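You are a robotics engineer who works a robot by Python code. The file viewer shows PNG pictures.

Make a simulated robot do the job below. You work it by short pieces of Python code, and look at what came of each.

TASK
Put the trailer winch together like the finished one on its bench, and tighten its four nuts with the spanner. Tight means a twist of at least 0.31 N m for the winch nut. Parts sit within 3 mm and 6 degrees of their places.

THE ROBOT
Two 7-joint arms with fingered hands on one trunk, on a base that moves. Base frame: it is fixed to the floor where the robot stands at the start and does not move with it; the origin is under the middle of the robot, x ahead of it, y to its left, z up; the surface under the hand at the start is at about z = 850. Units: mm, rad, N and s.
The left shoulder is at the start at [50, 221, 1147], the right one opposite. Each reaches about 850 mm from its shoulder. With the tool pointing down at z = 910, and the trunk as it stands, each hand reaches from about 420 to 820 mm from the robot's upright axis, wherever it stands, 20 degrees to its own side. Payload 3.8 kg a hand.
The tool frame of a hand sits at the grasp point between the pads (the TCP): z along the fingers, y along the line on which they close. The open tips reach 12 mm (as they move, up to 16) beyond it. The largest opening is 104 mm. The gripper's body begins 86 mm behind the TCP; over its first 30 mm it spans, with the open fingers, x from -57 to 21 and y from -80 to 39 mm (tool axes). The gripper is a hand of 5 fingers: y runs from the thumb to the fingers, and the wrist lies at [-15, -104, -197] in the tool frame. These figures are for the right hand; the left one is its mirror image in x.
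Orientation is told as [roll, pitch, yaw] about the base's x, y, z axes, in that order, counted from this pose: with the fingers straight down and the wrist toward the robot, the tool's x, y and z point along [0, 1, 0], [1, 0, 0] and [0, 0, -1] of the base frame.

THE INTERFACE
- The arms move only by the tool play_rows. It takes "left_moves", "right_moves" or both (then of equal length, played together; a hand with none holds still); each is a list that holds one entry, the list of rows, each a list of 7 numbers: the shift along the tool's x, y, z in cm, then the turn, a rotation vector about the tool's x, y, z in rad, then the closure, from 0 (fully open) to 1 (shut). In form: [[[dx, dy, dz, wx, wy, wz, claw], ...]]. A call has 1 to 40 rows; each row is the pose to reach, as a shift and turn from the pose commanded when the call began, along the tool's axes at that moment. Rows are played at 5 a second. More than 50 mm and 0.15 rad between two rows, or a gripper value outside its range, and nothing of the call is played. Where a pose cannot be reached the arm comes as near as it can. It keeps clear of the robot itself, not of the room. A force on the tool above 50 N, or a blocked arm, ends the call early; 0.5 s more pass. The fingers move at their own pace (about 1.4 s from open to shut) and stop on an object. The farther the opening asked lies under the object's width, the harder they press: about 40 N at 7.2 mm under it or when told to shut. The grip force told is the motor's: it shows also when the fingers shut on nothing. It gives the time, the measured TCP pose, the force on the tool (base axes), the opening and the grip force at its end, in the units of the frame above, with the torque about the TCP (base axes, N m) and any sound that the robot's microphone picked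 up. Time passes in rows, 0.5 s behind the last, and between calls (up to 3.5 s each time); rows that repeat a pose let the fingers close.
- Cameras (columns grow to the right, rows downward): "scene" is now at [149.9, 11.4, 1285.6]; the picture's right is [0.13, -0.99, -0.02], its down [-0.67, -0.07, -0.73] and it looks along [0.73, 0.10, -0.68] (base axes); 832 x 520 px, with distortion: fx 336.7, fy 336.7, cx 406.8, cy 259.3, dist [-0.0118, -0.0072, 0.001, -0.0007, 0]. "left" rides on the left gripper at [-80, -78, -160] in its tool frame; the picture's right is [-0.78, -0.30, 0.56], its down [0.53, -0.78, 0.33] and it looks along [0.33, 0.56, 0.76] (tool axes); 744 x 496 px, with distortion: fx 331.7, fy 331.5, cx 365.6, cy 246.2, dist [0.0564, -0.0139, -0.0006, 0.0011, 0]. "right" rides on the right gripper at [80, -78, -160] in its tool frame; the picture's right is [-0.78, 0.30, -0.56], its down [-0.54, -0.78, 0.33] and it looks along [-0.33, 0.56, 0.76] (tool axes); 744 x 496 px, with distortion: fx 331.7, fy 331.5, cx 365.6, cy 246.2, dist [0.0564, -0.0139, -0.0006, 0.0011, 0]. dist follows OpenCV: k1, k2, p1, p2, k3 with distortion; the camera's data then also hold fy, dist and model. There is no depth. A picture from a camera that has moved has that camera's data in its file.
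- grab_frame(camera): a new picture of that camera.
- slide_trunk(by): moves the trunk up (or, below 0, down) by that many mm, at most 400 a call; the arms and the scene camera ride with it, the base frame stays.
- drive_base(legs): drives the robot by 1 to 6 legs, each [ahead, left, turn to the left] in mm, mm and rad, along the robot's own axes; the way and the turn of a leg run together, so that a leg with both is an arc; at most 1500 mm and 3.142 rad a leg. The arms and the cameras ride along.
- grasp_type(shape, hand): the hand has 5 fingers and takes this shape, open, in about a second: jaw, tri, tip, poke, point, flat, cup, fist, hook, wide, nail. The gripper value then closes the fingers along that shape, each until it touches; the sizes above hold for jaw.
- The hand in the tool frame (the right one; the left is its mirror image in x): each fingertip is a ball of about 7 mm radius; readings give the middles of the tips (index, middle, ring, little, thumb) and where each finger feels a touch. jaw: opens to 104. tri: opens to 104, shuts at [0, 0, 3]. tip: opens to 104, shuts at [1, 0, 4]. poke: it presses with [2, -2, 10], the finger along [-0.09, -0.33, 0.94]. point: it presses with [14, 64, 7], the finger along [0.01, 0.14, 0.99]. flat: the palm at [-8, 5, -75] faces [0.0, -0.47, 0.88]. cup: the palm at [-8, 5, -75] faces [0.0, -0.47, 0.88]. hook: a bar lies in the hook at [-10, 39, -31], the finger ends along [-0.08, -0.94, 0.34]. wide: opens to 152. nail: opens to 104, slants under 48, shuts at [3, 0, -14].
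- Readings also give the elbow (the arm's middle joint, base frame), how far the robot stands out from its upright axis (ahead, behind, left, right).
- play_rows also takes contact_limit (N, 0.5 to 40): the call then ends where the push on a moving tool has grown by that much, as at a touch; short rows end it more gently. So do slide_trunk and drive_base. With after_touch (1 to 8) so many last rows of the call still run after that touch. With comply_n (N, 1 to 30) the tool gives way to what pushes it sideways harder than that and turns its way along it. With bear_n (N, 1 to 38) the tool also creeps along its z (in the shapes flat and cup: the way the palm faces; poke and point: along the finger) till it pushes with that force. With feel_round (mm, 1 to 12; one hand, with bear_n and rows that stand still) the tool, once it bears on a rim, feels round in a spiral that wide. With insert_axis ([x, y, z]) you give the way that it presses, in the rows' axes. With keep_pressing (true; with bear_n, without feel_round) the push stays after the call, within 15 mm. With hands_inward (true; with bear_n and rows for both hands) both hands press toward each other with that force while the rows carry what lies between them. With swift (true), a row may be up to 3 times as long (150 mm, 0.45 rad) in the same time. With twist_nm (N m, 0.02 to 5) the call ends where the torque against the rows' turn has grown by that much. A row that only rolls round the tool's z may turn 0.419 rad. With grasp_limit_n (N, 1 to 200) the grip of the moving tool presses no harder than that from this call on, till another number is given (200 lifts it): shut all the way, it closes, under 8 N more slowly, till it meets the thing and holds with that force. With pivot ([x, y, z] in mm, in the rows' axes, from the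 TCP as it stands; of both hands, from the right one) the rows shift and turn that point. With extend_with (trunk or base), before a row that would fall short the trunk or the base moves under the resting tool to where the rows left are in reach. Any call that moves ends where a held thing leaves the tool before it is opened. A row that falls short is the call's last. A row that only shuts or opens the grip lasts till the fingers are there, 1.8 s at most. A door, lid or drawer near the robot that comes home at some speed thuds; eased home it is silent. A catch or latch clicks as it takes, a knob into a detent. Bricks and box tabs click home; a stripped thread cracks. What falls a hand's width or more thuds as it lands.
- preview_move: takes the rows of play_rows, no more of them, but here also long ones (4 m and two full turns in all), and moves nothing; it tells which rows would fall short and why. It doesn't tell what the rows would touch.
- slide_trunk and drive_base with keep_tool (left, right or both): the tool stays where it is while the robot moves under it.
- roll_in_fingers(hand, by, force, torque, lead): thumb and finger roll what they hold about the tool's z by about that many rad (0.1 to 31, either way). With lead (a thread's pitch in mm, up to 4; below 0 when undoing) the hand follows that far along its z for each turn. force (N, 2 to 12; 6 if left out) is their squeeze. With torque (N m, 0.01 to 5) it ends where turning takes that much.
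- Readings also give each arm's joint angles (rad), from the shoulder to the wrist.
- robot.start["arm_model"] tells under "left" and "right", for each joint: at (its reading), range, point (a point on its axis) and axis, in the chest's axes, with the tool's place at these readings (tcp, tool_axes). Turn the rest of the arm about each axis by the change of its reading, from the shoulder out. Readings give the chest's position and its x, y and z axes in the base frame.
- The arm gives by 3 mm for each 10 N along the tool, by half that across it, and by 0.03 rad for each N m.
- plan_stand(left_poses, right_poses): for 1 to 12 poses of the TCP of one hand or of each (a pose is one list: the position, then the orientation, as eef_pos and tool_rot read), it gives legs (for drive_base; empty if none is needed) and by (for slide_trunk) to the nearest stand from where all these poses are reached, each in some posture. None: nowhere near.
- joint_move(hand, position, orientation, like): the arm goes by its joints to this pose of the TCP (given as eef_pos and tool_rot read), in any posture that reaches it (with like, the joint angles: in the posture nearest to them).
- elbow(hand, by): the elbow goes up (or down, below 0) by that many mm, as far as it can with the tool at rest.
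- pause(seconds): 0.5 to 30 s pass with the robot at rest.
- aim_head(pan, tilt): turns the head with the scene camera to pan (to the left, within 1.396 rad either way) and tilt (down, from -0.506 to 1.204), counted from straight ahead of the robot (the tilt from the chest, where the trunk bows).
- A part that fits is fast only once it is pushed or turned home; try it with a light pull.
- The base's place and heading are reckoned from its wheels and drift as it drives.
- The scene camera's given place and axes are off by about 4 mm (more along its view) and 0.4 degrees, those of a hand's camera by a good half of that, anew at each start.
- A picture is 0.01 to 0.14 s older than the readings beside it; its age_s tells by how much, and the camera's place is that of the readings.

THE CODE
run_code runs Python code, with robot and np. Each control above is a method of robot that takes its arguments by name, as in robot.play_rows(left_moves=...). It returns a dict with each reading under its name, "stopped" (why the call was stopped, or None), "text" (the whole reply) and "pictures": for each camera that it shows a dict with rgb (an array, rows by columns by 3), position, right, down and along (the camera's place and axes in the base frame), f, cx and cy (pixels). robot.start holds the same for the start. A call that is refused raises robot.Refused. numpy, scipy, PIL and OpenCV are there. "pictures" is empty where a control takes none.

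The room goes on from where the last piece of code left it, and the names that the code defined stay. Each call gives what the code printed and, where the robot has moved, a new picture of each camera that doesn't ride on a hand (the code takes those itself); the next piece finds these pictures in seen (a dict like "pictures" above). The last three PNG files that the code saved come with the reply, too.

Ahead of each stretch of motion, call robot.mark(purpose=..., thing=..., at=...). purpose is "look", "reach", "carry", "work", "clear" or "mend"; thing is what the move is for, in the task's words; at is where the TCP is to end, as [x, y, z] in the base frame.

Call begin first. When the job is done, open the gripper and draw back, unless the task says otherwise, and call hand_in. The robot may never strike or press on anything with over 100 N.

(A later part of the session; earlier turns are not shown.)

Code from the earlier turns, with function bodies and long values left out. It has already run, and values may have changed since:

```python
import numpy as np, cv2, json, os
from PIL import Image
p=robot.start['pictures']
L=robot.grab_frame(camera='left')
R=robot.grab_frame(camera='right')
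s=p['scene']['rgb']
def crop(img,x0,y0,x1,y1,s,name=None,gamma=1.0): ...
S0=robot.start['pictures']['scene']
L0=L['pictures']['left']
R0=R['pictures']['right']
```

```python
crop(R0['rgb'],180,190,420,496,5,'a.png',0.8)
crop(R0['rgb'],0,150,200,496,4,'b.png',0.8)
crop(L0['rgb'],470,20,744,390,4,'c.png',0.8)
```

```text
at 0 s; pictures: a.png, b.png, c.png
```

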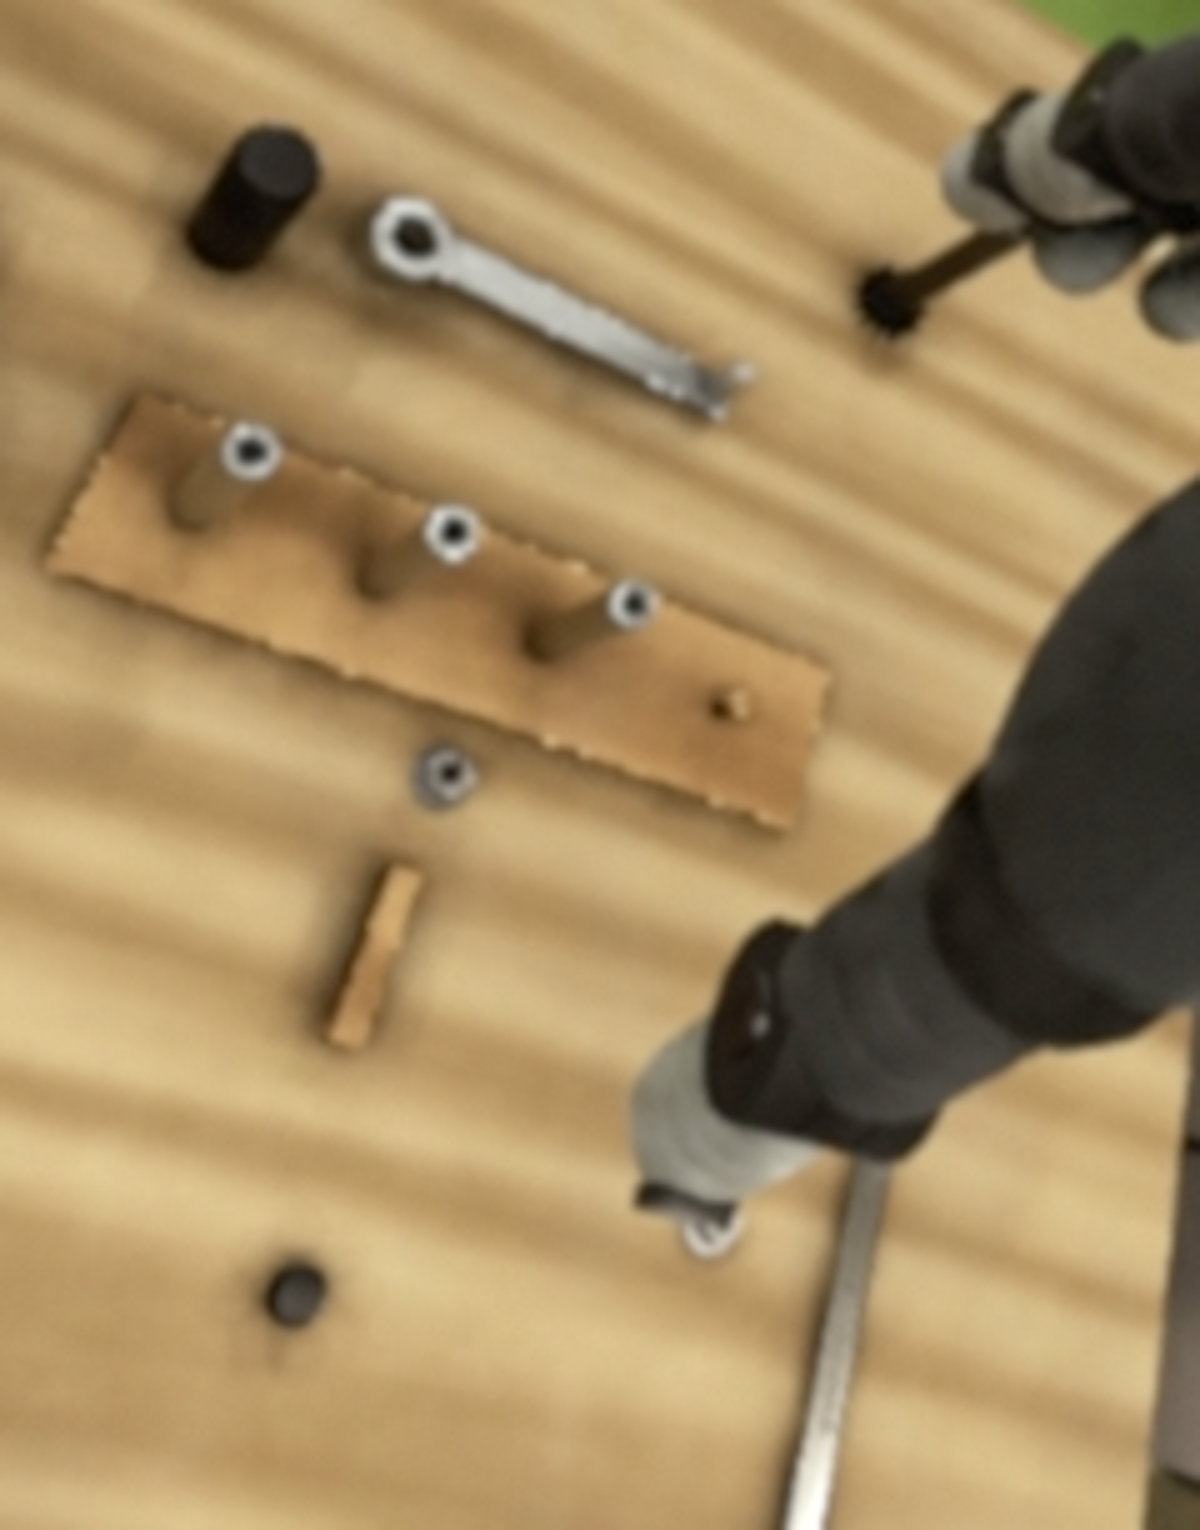

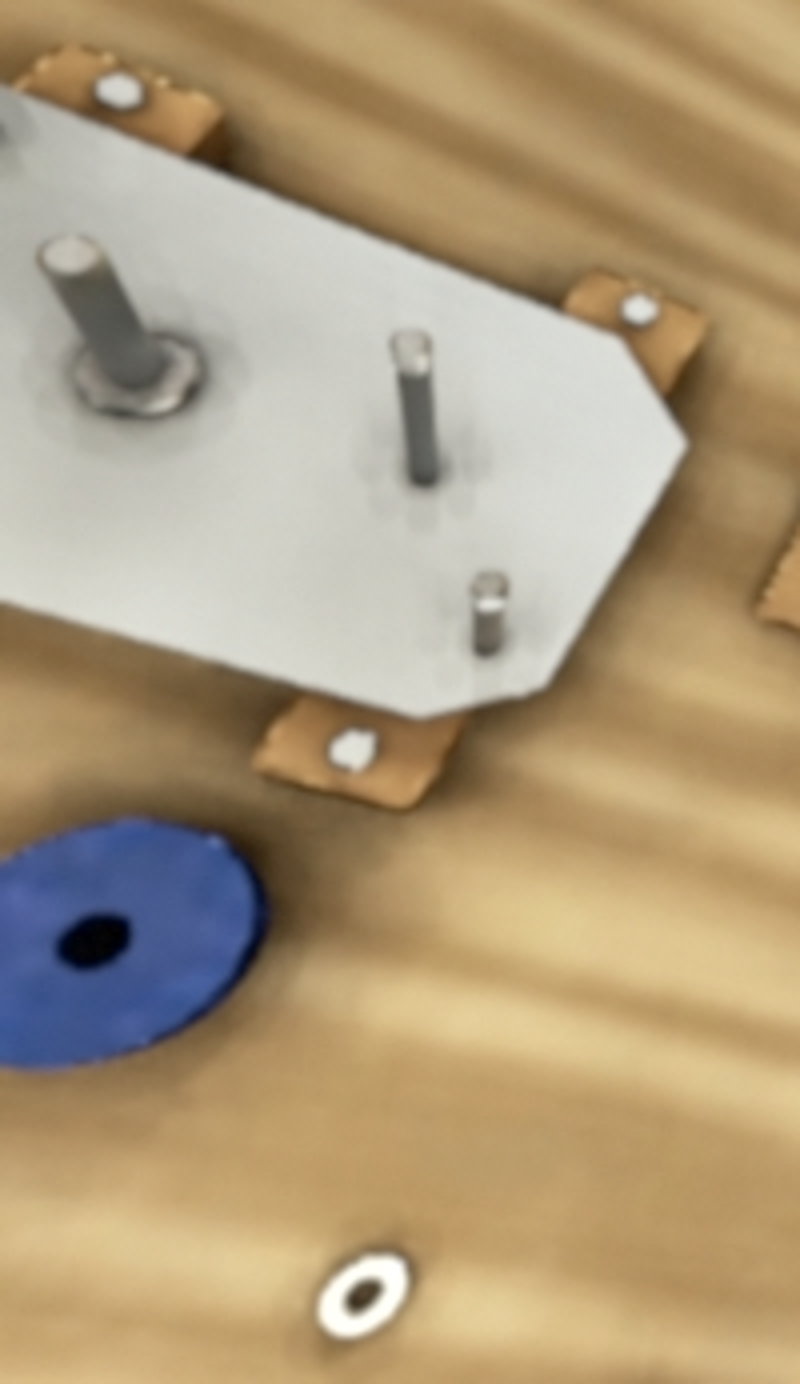

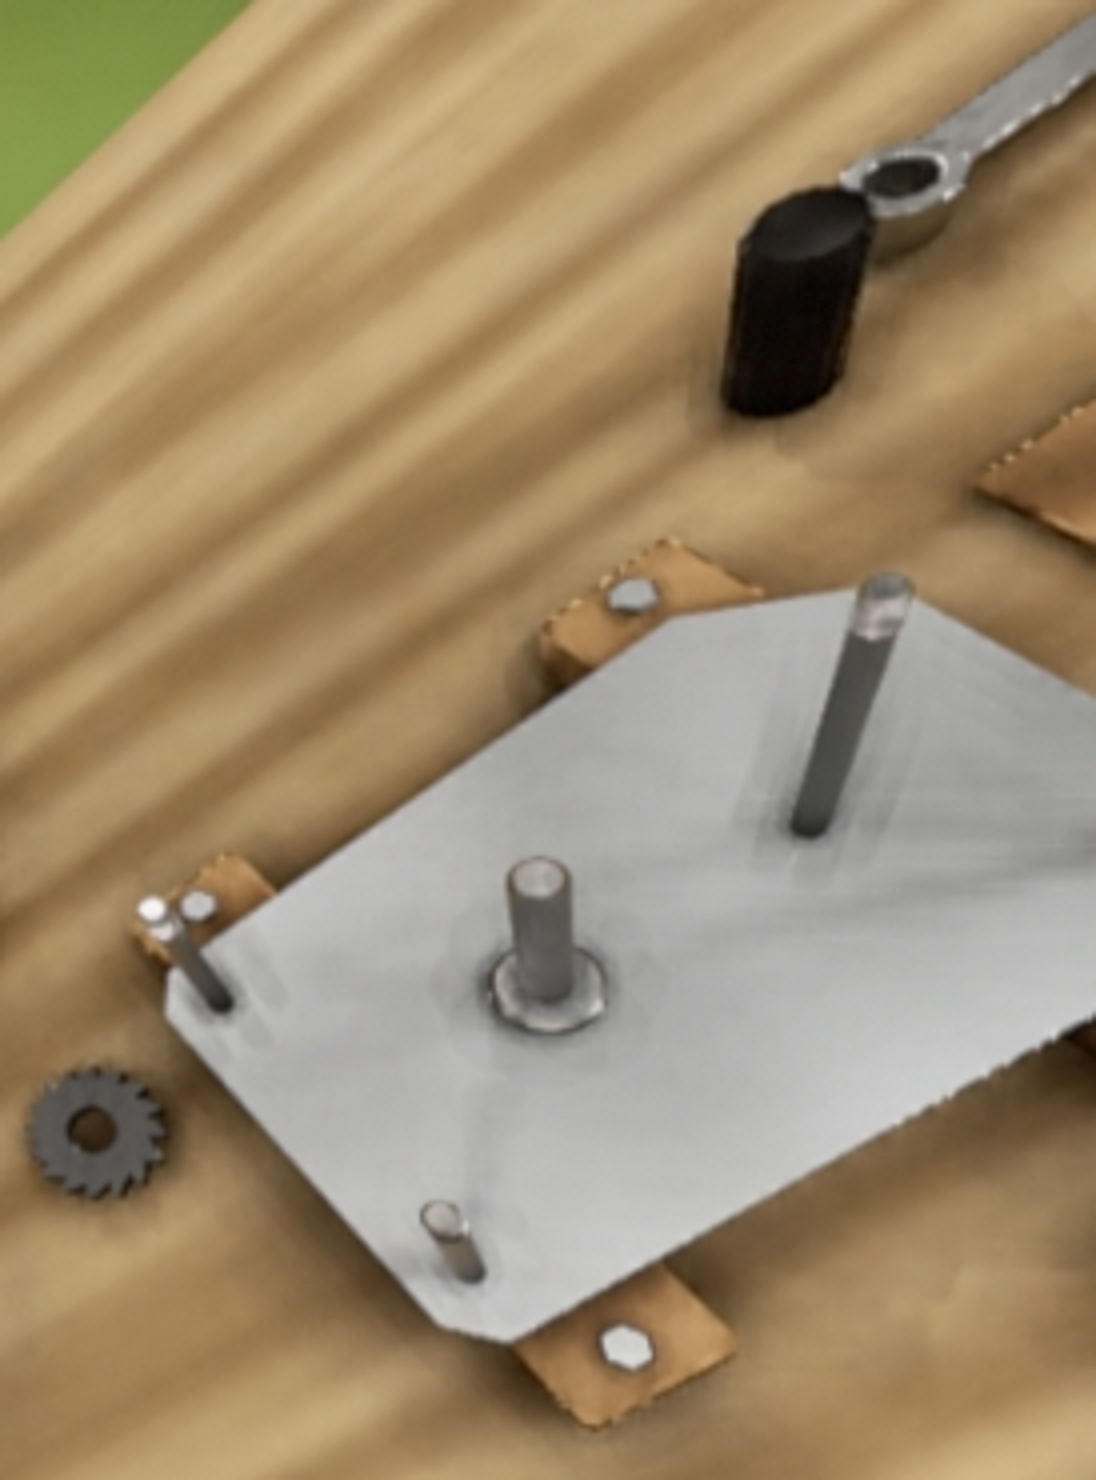

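```python
from scipy.spatial.transform import Rotation as Rot
from scipy.optimize import least_squares
np.set_printoptions(precision=2,suppress=True,linewidth=150)
def camR(c):
    M=np.array([c['right'],c['down'],c['along']],float)
    u,s,vt=np.linalg.svd(M); return u@vt
def Kmat(c): return np.array([[c['f'],0,c['cx']],[0,c.get('fy',c['f']),c['cy']],[0,0,1.]])
def ray(c,uv):
    n=cv2.undistortPoints(np.array([[uv]],float),Kmat(c),np.array(c['dist'],float))[0,0]
    d=camR(c).T@np.array([n[0],n[1],1.]); return np.array(c['position'],float),d/np.linalg.norm(d)
def onz(c,uv,z):
    o,d=ray(c,uv); return o+d*(z-o[2])/d[2]
def proj(c,P):
    P=np.atleast_2d(np.array(P,float)); X=(P-c['position'])@camR(c).T
    uv,_=cv2.projectPoints(X,np.zeros(3),np.zeros(3),Kmat(c),np.array(c['dist'],float))
    uv=uv[:,0]; return uv[0] if len(uv)==1 else uv
def tri(*obs):
    A=np.zeros((3,3));b=np.zeros(3)
    for c,uv in obs:
        o,d=ray(c,uv);M=np.eye(3)-np.outer(d,d);A+=M;b+=M@o
    P=np.linalg.solve(A,b)
    return P,[np.round(proj(c,P)-uv,1) for c,uv in obs]
def cp(x0,y0,s): return lambda u,v:(x0+(u+.5)/s-.5,y0+(v+.5)/s-.5)
sa=cp(320,185,6); rb=cp(0,150,4); lc=cp(470,20,4)
pts={
'axle_top':[(S0,sa(419,210)),(R0,rb(72,256)),(L0,lc(538,878))],
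'pin_top':[(S0,sa(695,102)),(R0,rb(411,343)),(L0,lc(886,586))],
'FR_top':[(S0,sa(860,305)),(R0,rb(490,585))],
'FL_top':[(S0,sa(143,328)),(L0,lc(441,1218))],
'BL_top':[(S0,sa(197,110)),(L0,lc(152,910))],
'pin_bot':[(S0,sa(680,458)),(R0,rb(424,476)),(L0,lc(808,826))],
'FR_bot':[(S0,sa(830,562)),(R0,rb(486,645))],
'FL_bot':[(S0,sa(188,582)),(L0,lc(470,1270))],
'BL_bot':[(S0,sa(228,354)),(L0,lc(222,1002))],
'boltBR':[(S0,sa(744,292)),(R0,rb(639,309)),(L0,lc(632,596))],
'boltBL':[(S0,sa(288,294)),(R0,rb(119,91)),(L0,lc(198,906))],
'boltFR':[(S0,sa(786,667)),(R0,rb(353,749))],
'boltFL':[(S0,sa(232,668)),(L0,lc(626,1348))],
'drum':[(S0,sa(714,820)),(R0,rb(94,941))],
'washer':[(S0,sa(1148,1172)),(R0,rb(364,1295))],
'cornerBR1':[(S0,sa(750,316)),(R0,rb(620,338)),(L0,lc(670,620))],
}
for k,o in pts.items(): print(k,*tri(*o))
sc=cp(460,150,6); ra=cp(180,190,5); sb=cp(490,270,5); sl=cp(10,210,5); lb=cp(250,0,4); sm=cp(210,35,6)
pts2={
'sp1':[(S0,sc(311,478)),(R0,ra(251,451))],
'sp2':[(S0,sc(520,475)),(R0,ra(453,531))],
'sp3':[(S0,sc(730,475)),(R0,ra(633,603))],
'nut1':[(S0,sc(657,773)),(R0,ra(450,772))],
'grip':[(S0,sc(158,335)),(R0,ra(278,160)),(L0,lc(810,225))],
'crankhub':[(S0,sc(277,415)),(R0,ra(413,237)),(L0,lc(902,178))],
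'crankpin':[(S0,sc(655,382)),(R0,ra(740,374))],
'cap':[(S0,sb(598,398)),(R0,ra(297,1292))],
'gear':[(S0,sl(1356,122)),(L0,lb(650,1254))],
'ratchet':[(S0,sl(1597,226)),(L0,lb(970,1208))],
'm_nutpin':[(S0,sm(562,292)),(L0,lb(206,578))],
'm_nutFR':[(S0,sm(675,443)),(L0,lb(408,617))],
'm_griptop':[(S0,sm(935,72)),(L0,lb(378,75))],
'm_boltFR':[(S0,sm(657,762)),(L0,lb(570,852))],
'm_boltFL':[(S0,sm(219,766)),(L0,lb(270,1110))],
}
for k,o in pts2.items(): print(k,*tri(*o))
```

```text
axle_top [578.11  97.27 971.87] [array([ 1.2, -1. ]), array([-1.2,  3.6]), array([-4.8,  0.1])]
pin_top [ 586.59   26.26 1005.12] [array([ 1.3, -1.4]), array([-0.8,  3.3]), array([-6.3,  1.6])]
FR_top [554.34 -16.13 966.37] [array([-0.5, -0.2]), array([0.7, 0.5])]
FL_top [517.88 155.77 974.27] [array([ 1.2, -0.3]), array([-1.2,  1.6])]
BL_top [615.25 167.43 972.82] [array([ 0.6, -0.2]), array([-0.6,  0.9])]
pin_bot [586.87  26.5  882.11] [array([ 0.7, -1.3]), array([-0.6,  3.9]), array([-5.6,  0. ])]
FR_bot [555.57 -15.81 872.6 ] [array([-0.9, -0.3]), array([1. , 0.8])]
FL_bot [517.48 155.79 884.91] [array([ 1.3, -0.4]), array([-1.3,  1.7])]
BL_bot [613.89 167.64 884.92] [array([ 1.1, -0.4]), array([-1. ,  1.4])]
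boltBR [669.07  12.15 880.77] [array([ 0.3, -1.2]), array([0. , 3.5]), array([-4.2,  0.3])]
boltBL [650.64 157.5  881.3 ] [array([ 0.8, -0.7]), array([-0.7,  3.1]), array([-3. , -0.3])]
boltFR [516.02  -5.25 871.08] [array([-0.6, -0.2]), array([0.8, 0.5])]
boltFL [488.15 136.94 884.88] [array([ 1.1, -0.4]), array([-1.1,  1.5])]
drum [453.92  10.92 883.09] [array([-0.5, -0.2]), array([0.7, 0.4])]
washer [396.08 -95.02 841.14] [array([-0.8, -0.2]), array([0.8, 0.6])]
cornerBR1 [656.52  10.3  880.99] [array([-0. , -1.2]), array([0.3, 3.6]), array([-4.1,  0.1])]
sp1 [ 640.14 -103.61  919.68] [array([-1.3, -0.3]), array([1.2, 1.1])]
sp2 [ 648.02 -164.53  919.55] [array([-1.3, -0.2]), array([1.1, 1. ])]
sp3 [ 656.14 -225.87  918.26] [array([-1.6, -0.2]), array([1.2, 1.1])]
nut1 [ 604.51 -216.06  844.31] [array([-1.4, -0.2]), array([1.1, 1. ])]
grip [720.03 -66.1  917.47] [array([ 0.4, -1.7]), array([0.4, 3.3]), array([-5. ,  2.2])]
crankhub [ 746.5  -114.87  869.73] [array([ 0.4, -1.4]), array([0.1, 2.9]), array([-4.8,  1.7])]
crankpin [ 772.42 -242.86  871.95] [array([-1.7, -0.2]), array([1.3, 1.2])]
cap [ 462.64 -244.24  840.97] [array([-2.1, -0.4]), array([1.4, 1.4])]
gear [644.04 335.64 869.47] [array([ 0.6, -0.1]), array([-0.4,  0.6])]
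ratchet [606.44 225.58 857.69] [array([ 0.9, -0.2]), array([-0.7,  1. ])]
m_nutpin [ 815.11  297.53 1103.41] [array([ 0.1, -0. ]), array([-0.1,  0.2])]
m_nutFR [ 779.65  254.13 1070.04] [array([ 0.7, -0.3]), array([-0.5,  1.1])]
m_griptop [ 831.64  173.31 1162.28] [array([ 0.6, -0.6]), array([-0.2,  1.9])]
m_boltFR [738.09 264.01 982.43] [array([ 0.6, -0.1]), array([-0.4,  0.7])]
m_boltFL [720.14 408.53 983.68] [array([0., 0.]), array([-0.,  0.])]
at 0 s; pictures: none, as the robot has not moved
```

```python
import time
for c,n in ((S0,'scene'),(L0,'left'),(R0,'right')): c['cam']=n
def corr(c,d):
    # d: 6 (translation in cam axes mm, rotvec in cam axes)
    R=camR(c); o=dict(c)
    o['position']=np.array(c['position'])+R.T@d[:3]
    R2=Rot.from_rotvec(d[3:]).as_matrix().T@R
    o['right'],o['down'],o['along']=R2
    return o
def fproj(c,P):
    X=(np.atleast_2d(P)-c['position'])@np.array([c['right'],c['down'],c['along']]).T
    x=X[:,0]/X[:,2];y=X[:,1]/X[:,2];k1,k2,p1,p2,k3=c['dist'];r2=x*x+y*y
    g=1+k1*r2+k2*r2*r2
    return np.stack([c['f']*(x*g+2*p1*x*y+p2*(r2+2*x*x))+c['cx'],c['fy']*(y*g+p1*(r2+2*y*y)+2*p2*x*y)+c['cy']],1)
OBS={**pts,**pts2}
CAL={'scene':np.zeros(6),'left':np.zeros(6),'right':np.zeros(6)}
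def bundle(OBS,cons=None,sig=0.5,verbose=True):
    names=list(OBS); cams=['scene','left','right']
    P0=np.array([tri(*[(corr(c,CAL[c['cam']]),uv) for c,uv in OBS[n]])[0] for n in names])
    pics={}
    for i,n in enumerate(names):
        for c,uv in OBS[n]: pics.setdefault(id(c),(c,[],[])); pics[id(c)][1].append(i); pics[id(c)][2].append(uv)
    pr={'scene':np.array([3,3,5,.005,.005,.005]),'left':np.array([2,2,3,.004,.004,.004]),'right':np.array([2,2,3,.004,.004,.004])}
    def f(x):
        d={c:x[6*i:6*i+6]*pr[c] for i,c in enumerate(cams)}; P=x[18:].reshape(-1,3)
        r=[x[:18]]
        for c,idx,uv in pics.values():
            r.append(((fproj(corr(c,d[c['cam']]),P[idx])-np.array(uv))/sig).ravel())
        if cons: r.append(np.array(cons(dict(zip(names,P)))))
        return np.concatenate(r)
    x0=np.concatenate([CAL[c]/pr[c] for c in cams]+[P0.ravel()])
    s=least_squares(f,x0,loss='soft_l1',f_scale=2)
    for i,c in enumerate(cams): CAL[c]=s.x[6*i:6*i+6]*pr[c]
    P=dict(zip(names,s.x[18:].reshape(-1,3)))
    if verbose:
        for c in cams: print(c,CAL[c][:3],np.degrees(CAL[c][3:]))
        for n in names: print(n,P[n],[np.round(fproj(corr(c,CAL[c['cam']]),P[n])[0]-uv,1).tolist() for c,uv in OBS[n]])
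    return P
def cons(P):
    r=[]
    for a in ('pin','FR','FL','BL'):
        r+=list((P[a+'_top']-P[a+'_bot'])[:2]/0.3)
    for g in (['pin_bot','FR_bot','FL_bot','BL_bot'],['FR_top','FL_top','BL_top'],['boltBR','boltBL','boltFR','boltFL'],['sp1','sp2','sp3']):
        z=np.array([P[n][2] for n in g]); r+=list((z-z.mean())/0.3)
    return r
P=bundle(OBS,cons)
```

```text
scene [ 2.63 -1.21  3.05] [ 0.23 -0.15 -0.26]
left [-0.34  0.81  3.46] [ 0.15 -0.13  0.03]
right [ 0.39  0.57 -3.42] [-0.47 -0.   -0.05]
axle_top [576.95  97.49 974.29] [[0.1, -0.1], [0.0, -0.0], [-0.0, 0.1]]
pin_top [ 585.59   27.   1006.8 ] [[0.3, -0.1], [-0.0, -0.4], [0.1, 0.4]]
FR_top [548.55 -16.93 974.61] [[0.1, 0.2], [-0.1, -0.2]]
FL_top [520.7  156.45 974.58] [[0.0, 0.0], [0.0, -0.0]]
BL_top [616.67 168.26 974.56] [[-0.5, -0.0], [0.2, -0.2]]
pin_bot [585.55  27.06 885.37] [[-0.1, -0.0], [0.1, 0.2], [-0.0, -0.2]]
FR_bot [548.55 -16.9  885.37] [[-0.1, -0.2], [0.1, 0.2]]
FL_bot [520.7  156.42 885.38] [[0.3, -0.1], [-0.2, 0.2]]
BL_bot [616.67 168.25 885.41] [[0.4, 0.1], [-0.2, 0.2]]
boltBR [666.99  13.01 884.29] [[-0.3, -0.0], [-0.1, 0.2], [0.0, -0.3]]
boltBL [648.93 157.07 884.34] [[0.1, 0.3], [-0.0, -0.1], [-0.1, -0.0]]
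boltFR [509.79  -6.66 884.29] [[0.1, -0.2], [-0.1, 0.0]]
boltFL [491.64 137.74 884.35] [[-0.1, 0.2], [-0.0, -0.1]]
drum [449.07   9.19 895.92] [[-0.1, -0.0], [0.0, 0.0]]
washer [392.29 -93.87 857.62] [[0.3, 0.1], [-0.2, -0.2]]
cornerBR1 [654.73  11.36 883.97] [[-0.8, 0.1], [0.1, 0.2], [0.0, -0.3]]
sp1 [ 631.88 -102.49  930.5 ] [[-0.2, -0.1], [0.1, 0.1]]
sp2 [ 639.53 -162.05  930.52] [[0.0, 0.1], [0.0, -0.0]]
sp3 [ 646.78 -221.5   930.5 ] [[-0.1, -0.1], [0.0, 0.1]]
nut1 [ 595.67 -211.68  859.49] [[0.1, 0.0], [-0.1, -0.1]]
grip [717.84 -64.98 920.46] [[0.2, -0.3], [0.1, 0.1], [-0.0, 0.2]]
crankhub [ 744.26 -113.5   872.64] [[0.3, 0.2], [-0.3, -0.2], [-0.0, -0.1]]
crankpin [ 759.34 -237.72  886.2 ] [[-0.2, -0.0], [0.1, 0.1]]
cap [ 457.2  -238.65  857.53] [[-0.2, -0.0], [0.2, 0.2]]
gear [646.06 335.58 871.03] [[0.1, -0.0], [-0.0, 0.0]]
ratchet [608.95 225.99 859.03] [[0.1, -0.0], [-0.1, 0.1]]
m_nutpin [ 810.83  296.26 1106.33] [[-0.3, 0.1], [0.1, -0.2]]
m_nutFR [ 777.39  253.48 1072.78] [[0.3, -0.1], [-0.1, 0.2]]
m_griptop [ 828.45  173.73 1164.07] [[0.1, -0.1], [-0.0, 0.1]]
m_boltFR [737.73 263.78 985.06] [[0.1, -0.0], [-0.0, 0.1]]
m_boltFL [720.2  407.53 985.8 ] [[-0.2, 0.0], [0.1, -0.1]]
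at 0 s; pictures: none, as the robot has not moved
```

```python
S=corr(S0,CAL['scene']);Lc=corr(L0,CAL['left']);Rc=corr(R0,CAL['right'])
# top plate pnp
A=P['axle_top'][:2]; 
e2=(P['pin_top']-P['axle_top'])[:2]; print('axle-pin',np.linalg.norm(e2),np.degrees(np.arctan2(e2[1],e2[0])))
d=(P['BL_top']-P['FL_top'])[:2]; print(np.linalg.norm(d),np.degrees(np.arctan2(d[1],d[0])))
th=np.arctan2(d[1],d[0]); Rb=np.array([[np.cos(th),-np.sin(th)],[np.sin(th),np.cos(th)]])
loc={k:Rb.T@(P[k+'_top'][:2]-A) for k in ('axle','pin','FR','FL','BL')}; print(loc)
uv={'axle':sl(431,718),'pin':sl(556,529),'FR':sl(733,417),'FL':sl(458,904),'BL':sl(133,953)}
def f(x):
    R=Rot.from_rotvec(x[3:]).as_matrix()
    return np.concatenate([fproj(S,x[:3]+R@np.r_[loc[k],0])[0]-uv[k] for k in uv])
s=least_squares(f,[380,420,860,0,0,1.7]); print(s.x[:3],Rot.from_rotvec(s.x[3:]).as_euler('xyz',degrees=True),s.fun)
Rp=Rot.from_rotvec(s.x[3:]).as_matrix(); Tp=s.x[:3]; print(Rp)
def onplane(c,uv,T,R):
    o,d=ray(c,uv); n=R[:,2]; X=o+d*((T-o)@n)/(d@n); return X,R.T@(X-T)
for u in [(775,376),(797,415),(515,915),(465,962),(75,1010),(70,975),(410,505),(535,452),(530,420)]:
    print(u,*onplane(S,sl(*u),Tp,Rp))
for n,u,z in [('flange',sl(856,234),862),('green',sl(1122,664),857),('yellow',sl(1310,980),854),('yel_l',sl(1250,990),854),('yel_r',sl(1372,965),854),('yel_il',sl(1279,985),854),('yel_ir',sl(1342,972),854),
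 ('gr_l',sl(1072,675),857),('gr_r',sl(1175,655),857),('gr_il',sl(1102,668),857),('gr_ir',sl(1145,660),857),
 ('stick_a',sl(1097,537),858),('stick_b',sl(893,965),858),('stick2a',sb(422,105),858),('stick2b',sb(475,218),858),
 ('nut2',sb(943,275),859),('nut3',sb(1502,560),859),('pawl_h',sb(458,636),858),('pawl_t',sb(518,766),858),('sp_ring',sb(1342,570),858),('sp_open',sb(990,150),856),
 ('w_l',sb(73,552),858),('w_r',sb(143,556),858),('w_il',sb(93,552),858),('w_ir',sb(124,553),858),('pinion',sc(742,330),855),('peg',sc(885,660),853)]:
    print(n,onz(S,u,z))
```

```text
axle-pin 71.01346927051337 -83.01364058973621
96.69553984255886 7.016320928404432
{'axle': array([0., 0.]), 'pin': array([ -0.04, -71.01]), 'FR': array([ -42.17, -110.1 ]), 'FL': array([-48.63,  65.39]), 'BL': array([48.07, 65.39])}
[355.94 502.59 862.97] [  0.75   7.46 102.97] [-0.19 -0.03  0.06 -0.15  0.04  0.13  0.03 -0.02  0.07  0.07]
[[-0.22 -0.97 -0.02]
 [ 0.97 -0.22  0.13]
 [-0.13  0.01  0.99]]
(775, 376) [491.79 484.02 867.63] [ -48.8  -128.22   -0.  ]
(797, 415) [473.87 461.38 870.29] [ -67.03 -105.67    0.  ]
(515, 915) [301.51 420.56 872.78] [-68.42  71.47  -0.  ]
(465, 962) [288.58 424.94 872.  ] [-61.2   83.09   0.  ]
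(75, 1010) [265.56 537.48 856.93] [54.62 80.25 -0.  ]
(70, 975) [273.99 549.77 855.46] [64.8  69.27 -0.  ]
(410, 505) [433.47 588.05 853.09] [ 66.59 -94.74  -0.  ]
(535, 452) [456.98 556.37 857.61] [  30.16 -110.54    0.  ]
(530, 420) [471.43 571.9  855.82] [  42.19 -128.11    0.  ]
flange [569.33 508.48 862.  ]
green [403.13 310.56 857.  ]
yellow [320.49 215.01 854.  ]
yel_l [316.   229.43 854.  ]
yel_r [326.34 200.49 854.  ]
yel_il [318.21 222.49 854.  ]
yel_ir [323.57 207.56 854.  ]
gr_l [397.63 323.67 857.  ]
gr_r [408.11 296.08 857.  ]
gr_il [401.05 315.89 857.  ]
gr_ir [405.32 304.3  857.  ]
stick_a [446.43 342.12 858.  ]
stick_b [308.36 323.67 858.  ]
stick2a [ 568.56 -214.24  858.  ]
stick2b [ 520.7  -219.85  858.  ]
nut2 [ 513.41 -357.11  859.  ]
nut3 [ 430.24 -469.35  859.  ]
pawl_h [ 379.03 -181.41  858.  ]
pawl_t [ 346.84 -188.17  858.  ]
sp_ring [ 423.56 -423.48  858.  ]
sp_open [ 571.4  -398.37  856.  ]
w_l [390.92 -84.5  858.  ]
w_r [ 391.98 -103.01  858.  ]
w_il [391.56 -89.82 858.  ]
w_ir [392.25 -98.04 858.  ]
pinion [ 845.94 -297.73  855.  ]
peg [ 661.61 -296.73  853.  ]
at 0 s; pictures: none, as the robot has not moved
```

```python
R00=np.array([[0,1,0],[1,0,0],[0,0,-1.]])
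def Rof(rpy): return Rot.from_euler('xyz',rpy).as_matrix()@R00
def rpyof(R): return Rot.from_matrix(R@R00.T).as_euler('xyz')
def Rd(r=0,p=0,y=0): return Rof(np.radians([r,p,y]))
ST={k:v for k,v in robot.start.items()}
CLAW={'left':0.,'right':0.}
LOG=[]
def upd(r):
    for k,v in r.items():
        if k not in('pictures',): ST[k]=v
    LOG.append({k:v for k,v in r.items() if k!='pictures'})
    return r
def pos(h): return np.array(ST[h+'_eef_pos'],float)
def rot(h): return Rof(ST[h+'_tool_rot'])
def show(h,r=None,extra=False):
    r=r or ST
    print(h,'t',r.get('time'),'pos',r[h+'_eef_pos'],'rot',np.degrees(r[h+'_tool_rot']).round(1),'F',r[h+'_wrist_force'],'T',r[h+'_wrist_torque'],'w',r[h+'_gripper_width'],'g',r[h+'_gripper_force'],'stopped',r.get('stopped'))
    known=('time','eef_pos','tool_rot','wrist_force','wrist_torque','gripper_width','gripper_force','_shape','fingertips','joint angles','elbow','trunk travel','robot x','stands out','chest ','head pan')
    for l in r['text'].split('\n'):
        if not any(k in l.split(':')[0] for k in known) and l.strip(): print('   |',l)
    if extra: print('   tips',r[h+'_fingertips'],'q',r[h+'_joint angles'])
def path(p0,R0_,c0,wps,v=40,w=0.12,n=None,ease=True,rnd=25):
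    # wps: list of (p,R,claw); smooth path through them; returns list of (p,R,claw)
    K=[(np.array(p0,float),R0_,c0)]
    for p,R,c in wps: K.append((np.array(p,float) if p is not None else K[-1][0],R if R is not None else K[-1][1],c if c is not None else K[-1][2]))
    seg=[max(np.linalg.norm(K[i+1][0]-K[i][0])/v,np.linalg.norm(Rot.from_matrix(K[i+1][1]@K[i][1].T).as_rotvec())/w,1e-3) for i in range(len(K)-1)]
    T=np.r_[0,np.cumsum(seg)]
    def at(t):
        t=min(max(t,0),T[-1]); i=min(np.searchsorted(T,t,'right')-1,len(seg)-1); a=(t-T[i])/seg[i]
        rv=Rot.from_matrix(K[i+1][1]@K[i][1].T).as_rotvec()
        return K[i][0]*(1-a)+K[i+1][0]*a,Rot.from_rotvec(rv*a).as_matrix()@K[i][1],K[i][2]*(1-a)+K[i+1][2]*a
    N=n or int(np.ceil(T[-1]))+(2 if ease and T[-1]>1.2 else 0); N=max(N,1)
    if ease and N>=4:
        wv=np.ones(N); wv[0]=.45; wv[-1]=.25; wv[-2]=.6; wv[1]=min(wv[1],.85)
    else: wv=np.ones(N)
    ts=np.cumsum(wv)/wv.sum()*T[-1]
    out=[]
    for t in ts:
        p,R,c=at(t); h=min(rnd/v,t,T[-1]-t)
        if h>0: p=(at(t-h)[0]+2*p+at(t+h)[0])/4
        out.append((p,R,c))
    return out
def rows_of(h,poses,p0=None,R0_=None):
    p0=pos(h) if p0 is None else p0; R0_=rot(h) if R0_ is None else R0_
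    return [[*map(float,R0_.T@(p-p0)/10),*map(float,Rot.from_matrix(R0_.T@R).as_rotvec()),float(np.clip(c,0,1))] for p,R,c in poses]
def prev(h,wps,**k):
    poses=[(np.array(p,float),R,0) for p,R in wps]
    r=robot.preview_move(**{h+'_moves':[rows_of(h,poses)]}); return r['text']
def grab(cam):
    c=robot.grab_frame(camera=cam)['pictures'][cam]; c['cam']=cam; PICS.append(c); c['id']=len(PICS)-1
    for h in('left','right'): c[h+'_p']=pos(h); c[h+'_R']=rot(h)
    return c
PICS=[]
def C(c): return corr(c,CAL[c['cam']])
for wp in ([(700,385,1150),Rd(0,-85,0)],[(720,370,1150),Rd(0,-85,-15)],[(700,385,1170),Rd(0,-75,0)]):
    print(prev('left',[wp]))
print(robot.preview_move(left_moves=[[[0,0,1,0,0,0,0]]]))
```

```text
every row is in reach
left fingertips at the last pose, as now bent (base frame): [[707.0, 379.0, 1209.0], [708.0, 396.0, 1210.0], [704.0, 413.0, 1211.0], [685.0, 428.0, 1210.0], [696.0, 385.0, 1092.0]]
every row is in reach
left fingertips at the last pose, as now bent (base frame): [[725.0, 362.0, 1209.0], [731.0, 378.0, 1210.0], [731.0, 395.0, 1211.0], [717.0, 415.0, 1210.0], [716.0, 371.0, 1092.0]]
every row is in reach
left fingertips at the last pose, as now bent (base frame): [[717.0, 379.0, 1227.0], [718.0, 396.0, 1227.0], [715.0, 413.0, 1229.0], [695.0, 428.0, 1231.0], [686.0, 385.0, 1114.0]]
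{'stopped': None, 'text': 'every row is in reach\nleft fingertips at the last pose, as now bent (base frame): [[597.0, 238.0, 1159.0], [598.0, 255.0, 1158.0], [599.0, 272.0, 1162.0], [596.0, 287.0, 1181.0], [480.0, 244.0, 1160.0]]', 'every row is in reach': '', 'left fingertips at the last pose, as now bent (base frame)': [[597.0, 238.0, 1159.0], [598.0, 255.0, 1158.0], [599.0, 272.0, 1162.0], [596.0, 287.0, 1181.0], [480.0, 244.0, 1160.0]], 'pictures': {}}
at 0 s; pictures: scene
```

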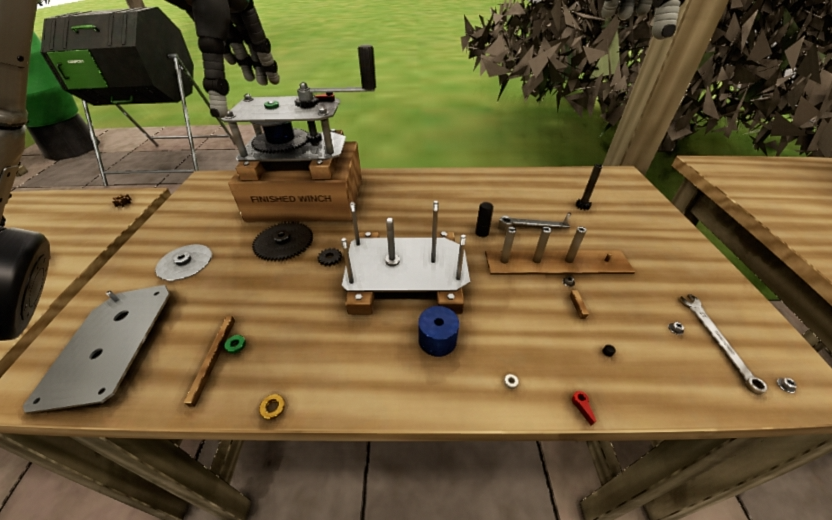

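```python
def play(h,poses,p0=None,R0_=None,quiet=False,**k):
    r=upd(robot.play_rows(**{h+'_moves':[rows_of(h,poses,p0,R0_)]},**k)); CLAW[h]=poses[-1][2]
    if not quiet: show(h,r)
    return r
def go(h,wps,v=40,w=0.12,n=None,ease=True,rnd=25,quiet=False,**k):
    return play(h,path(pos(h),rot(h),CLAW[h],wps,v,w,n,ease,rnd),quiet=quiet,**k)
def mark(purpose,thing,at): robot.mark(purpose=purpose,thing=thing,at=[float(round(x,1)) for x in at])
mark('look','finished winch',(730,395,1205))
r=go('left',[((730,395,1205),Rd(0,-35,0),0)])
print(ST['left_elbow'],ST['left_joint angles'],ST['chest position'])
L1=grab('left'); crop(L1['rgb'],0,0,744,496,2,'a.png',0.8)
```

```text
left t 2.5 pos [729.2, 394.9, 1206.8] rot [  0.3 -35.   -0.1] F [-0.1, -0.3, -0.4] T [-0.02, 0.03, -0.01] w 103.7 g 0.2 stopped None
   | left joints allow a turn about the tool's z of: [0.873, -1.745]
[269.5, 409.0, 1106.3] [1.408, 0.75, -0.443, 1.234, 0.801, -1.037, 0.08] [10.6, 0.3, 1152.4]
at 2 s; pictures: scene, a.png
```

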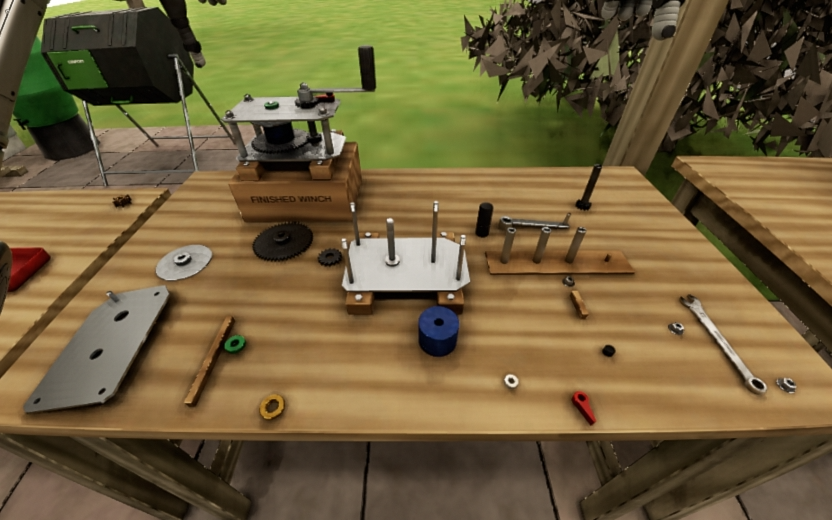

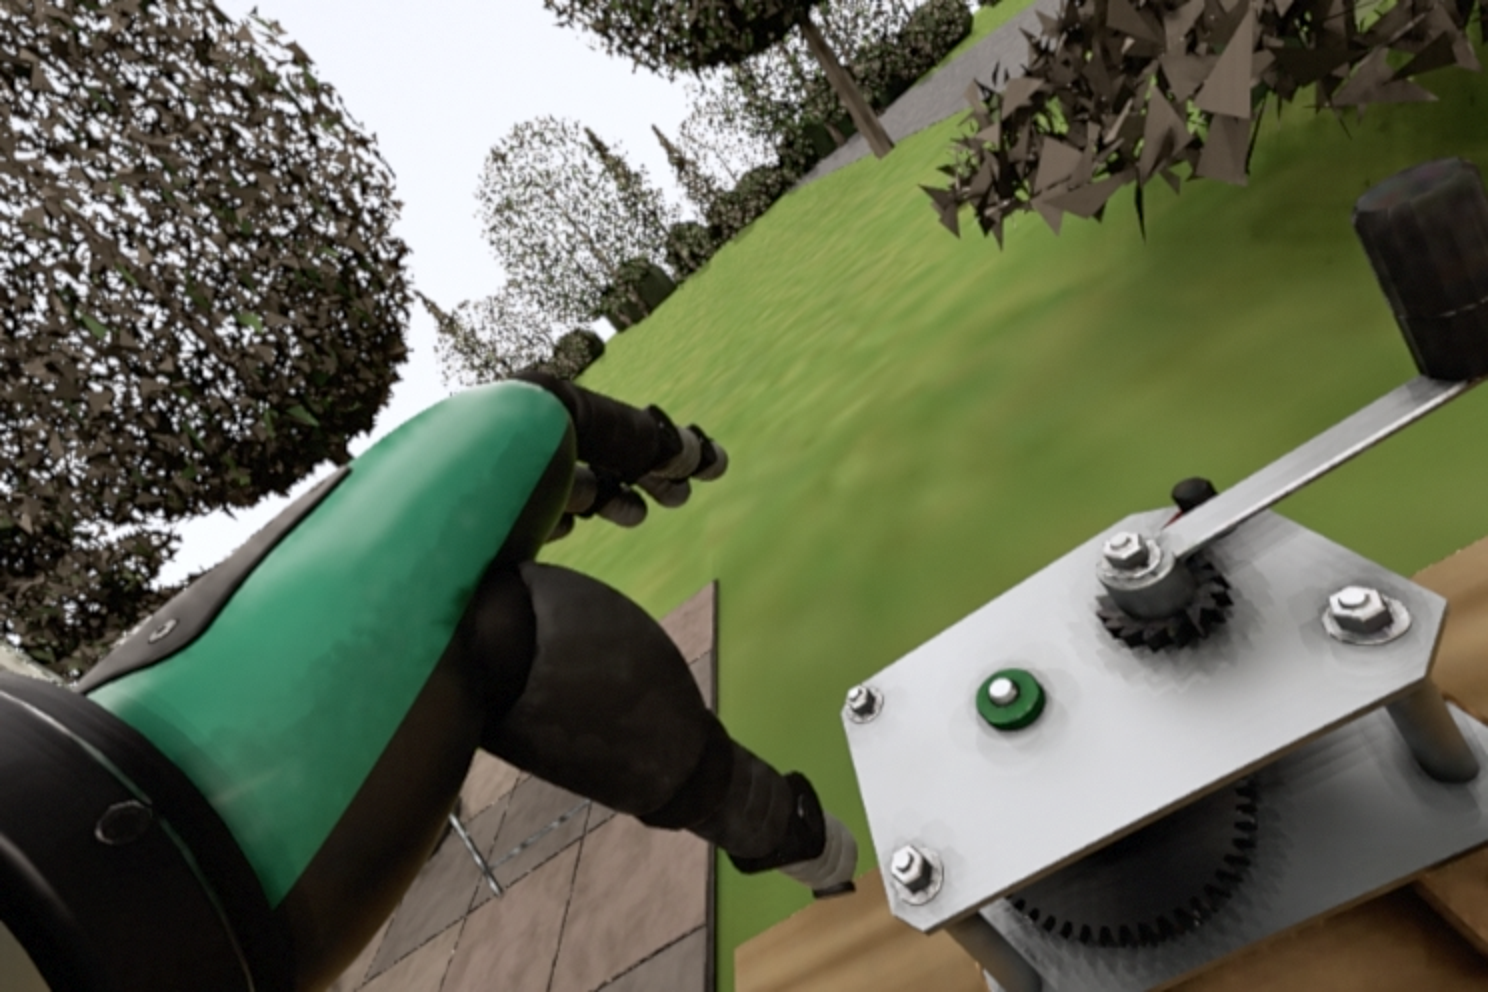

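```python
crop(L1['rgb'],520,220,720,350,7,'b.png',0.6)
mark('look','finished winch',(690,375,1095))
r=go('left',[((695,380,1140),Rd(0,-60,0),0),((690,375,1095),Rd(0,-72,0),0)])
print(ST['left_elbow'],ST['left_joint angles'],ST['chest position'])
L2=grab('left'); crop(L2['rgb'],0,0,744,496,2,'a.png',0.8)
```

```text
left t 5.0 pos [689.5, 376.0, 1095.5] rot [ -1.2 -71.8   1. ] F [0.3, 0.3, 0.1] T [0.01, 0.0, 0.03] w 103.7 g 0.1 stopped None
   | left joints allow a turn about the tool's z of: [4.887, -5.061]
[164.6, 390.4, 934.6] [0.508, 0.614, 0.007, 1.669, 0.216, -0.131, 0.405] [10.6, 0.2, 1152.4]
at 5 s; pictures: scene, b.png, a.png
```

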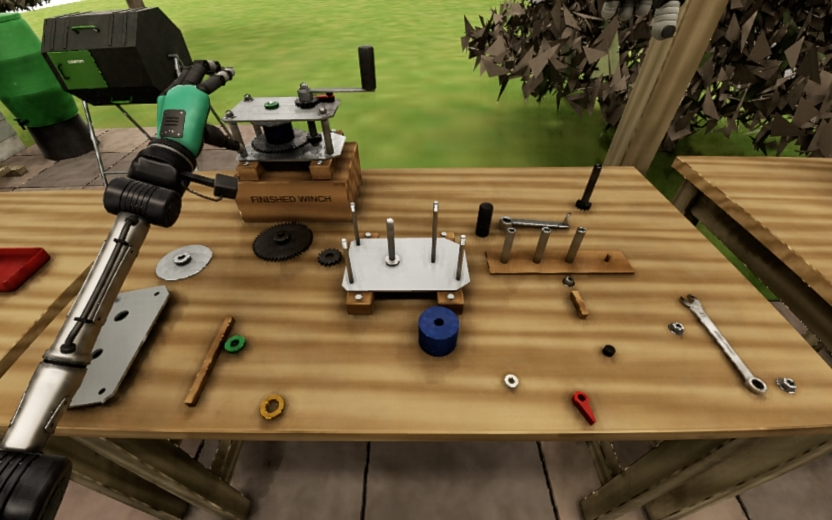

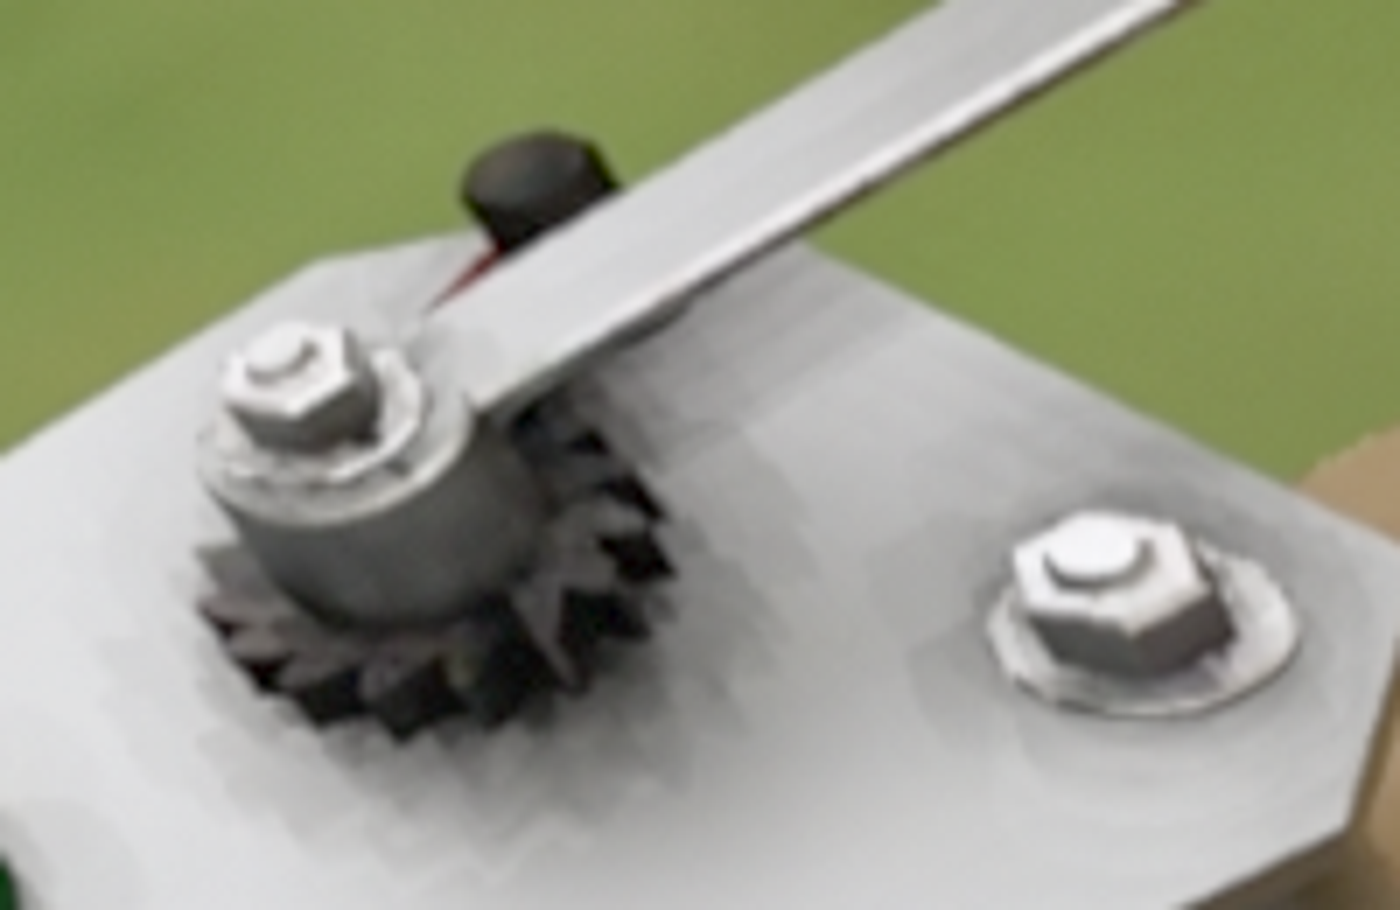

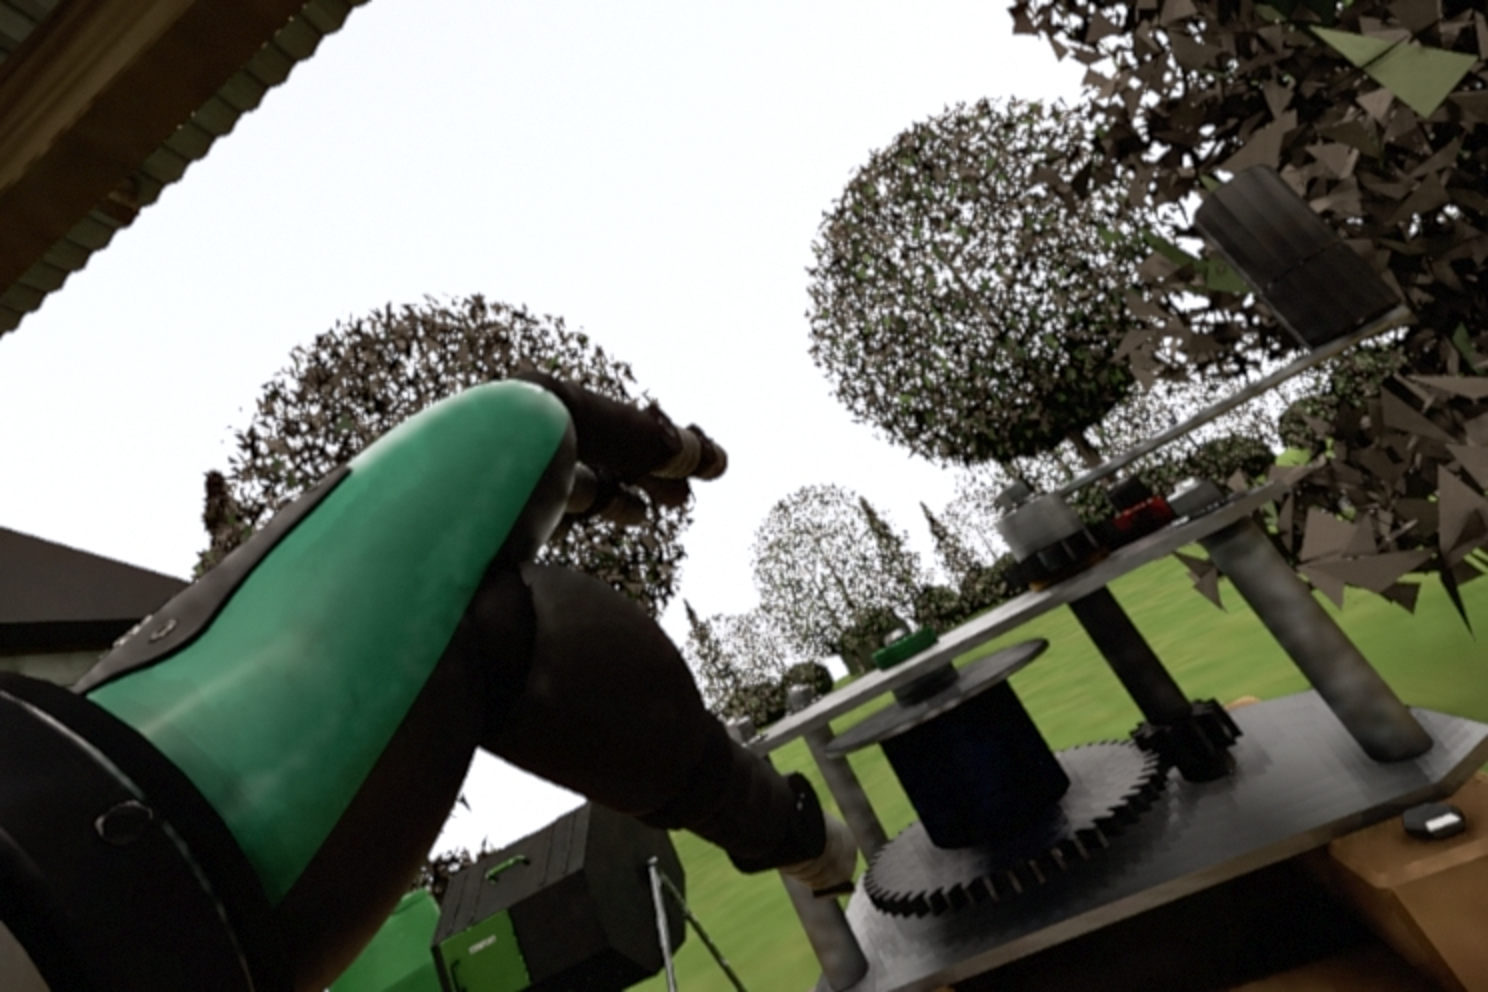

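```python
from PIL import ImageDraw
def rect(c,O,U,V,w,h,s=8,gamma=0.8,gain=1.0,name=None,grid=10,marks=(),cal=True,labels=None):
    """picture resampled on the plane through O spanned by U (right) and V (up); w,h in mm; s px/mm"""
    cc=C(c) if cal else c
    O,U,V=map(lambda a:np.array(a,float),(O,U,V))
    W,H=int(w*s),int(h*s)
    a=(np.arange(W)+.5-W/2)/s; b=-(np.arange(H)+.5-H/2)/s
    X=O+a[None,:,None]*U+b[:,None,None]*V
    uv=fproj(cc,X.reshape(-1,3)).reshape(H,W,2).astype(np.float32)
    im=cv2.remap(c['rgb'],uv[...,0],uv[...,1],cv2.INTER_CUBIC).astype(np.float32)/255
    im=(np.clip(im*gain,0,1)**gamma*255).astype(np.uint8); im=Image.fromarray(im); d=ImageDraw.Draw(im,'RGBA')
    if grid:
        la,lb=labels if labels is not None else (O@U,O@V)
        for g in np.arange(np.ceil((la-w/2)/grid)*grid,la+w/2,grid):
            x=(g-la)*s+W/2; d.line([x,0,x,H],fill=(0,255,255,60)); d.text((x+2,2),'%g'%g,fill=(255,255,0,255))
        for g in np.arange(np.ceil((lb-h/2)/grid)*grid,lb+h/2,grid):
            y=H/2-(g-lb)*s; d.line([0,y,W,y],fill=(0,255,255,60)); d.text((2,y+2),'%g'%g,fill=(255,255,0,255))
    n=np.cross(U,V); o=cc['position']
    def px(Pt):
        Pt=np.atleast_2d(np.array(Pt,float)); Q=o+(Pt-o)*(((O-o)@n)/((Pt-o)@n))[:,None]
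        return np.stack([(Q-O)@U*s+W/2,H/2-(Q-O)@V*s],1)
    for m in marks:
        q=px(m)
        if len(q)==1: x,y=q[0]; d.line([x-6,y,x+6,y],fill=(255,0,0,255)); d.line([x,y-6,x,y+6],fill=(255,0,0,255))
        else: d.line([tuple(v) for v in q],fill=(255,0,255,200))
    if name: im.save(name)
    return im
def top(c,O,w=80,h=None,s=8,**k):
    # seen from above: up = +x, right = -y ; labels: top row = -y, left column = x
    return rect(c,O,(0,-1,0),(1,0,0),w,h or w,s,**k)
def side(c,O,w=80,h=None,s=8,**k):
    d=np.array(O,float)-C(c)['position']; d[2]=0; d/=np.linalg.norm(d)
    k.setdefault('labels',(0,O[2]))
    return rect(c,O,(d[1],-d[0],0),(0,0,1),w,h or w,s,**k)
def circ(Pc,r,R=np.eye(3),n=48):
    t=np.linspace(0,2*np.pi,n); return np.array(Pc,float)+r*(np.cos(t)[:,None]*R[:,0]+np.sin(t)[:,None]*R[:,1])
def tile(ims,name,cols=None):
    cols=cols or len(ims); w=max(i.width for i in ims); h=max(i.height for i in ims); rws=(len(ims)+cols-1)//cols
    o=Image.new('RGB',(w*cols,h*rws))
    for k,i in enumerate(ims): o.paste(i,((k%cols)*w,(k//cols)*h))
    o.save(name)
side(L2,(811,296,1050),130,150,9,gamma=0.5,name='a.png')
side(L2,(802,367,1030),130,120,9,gamma=0.5,name='b.png')
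print(C(L2)['position'])
```

```text
[ 516.41  296.75 1071.37]
at 5 s; pictures: a.png, b.png
```

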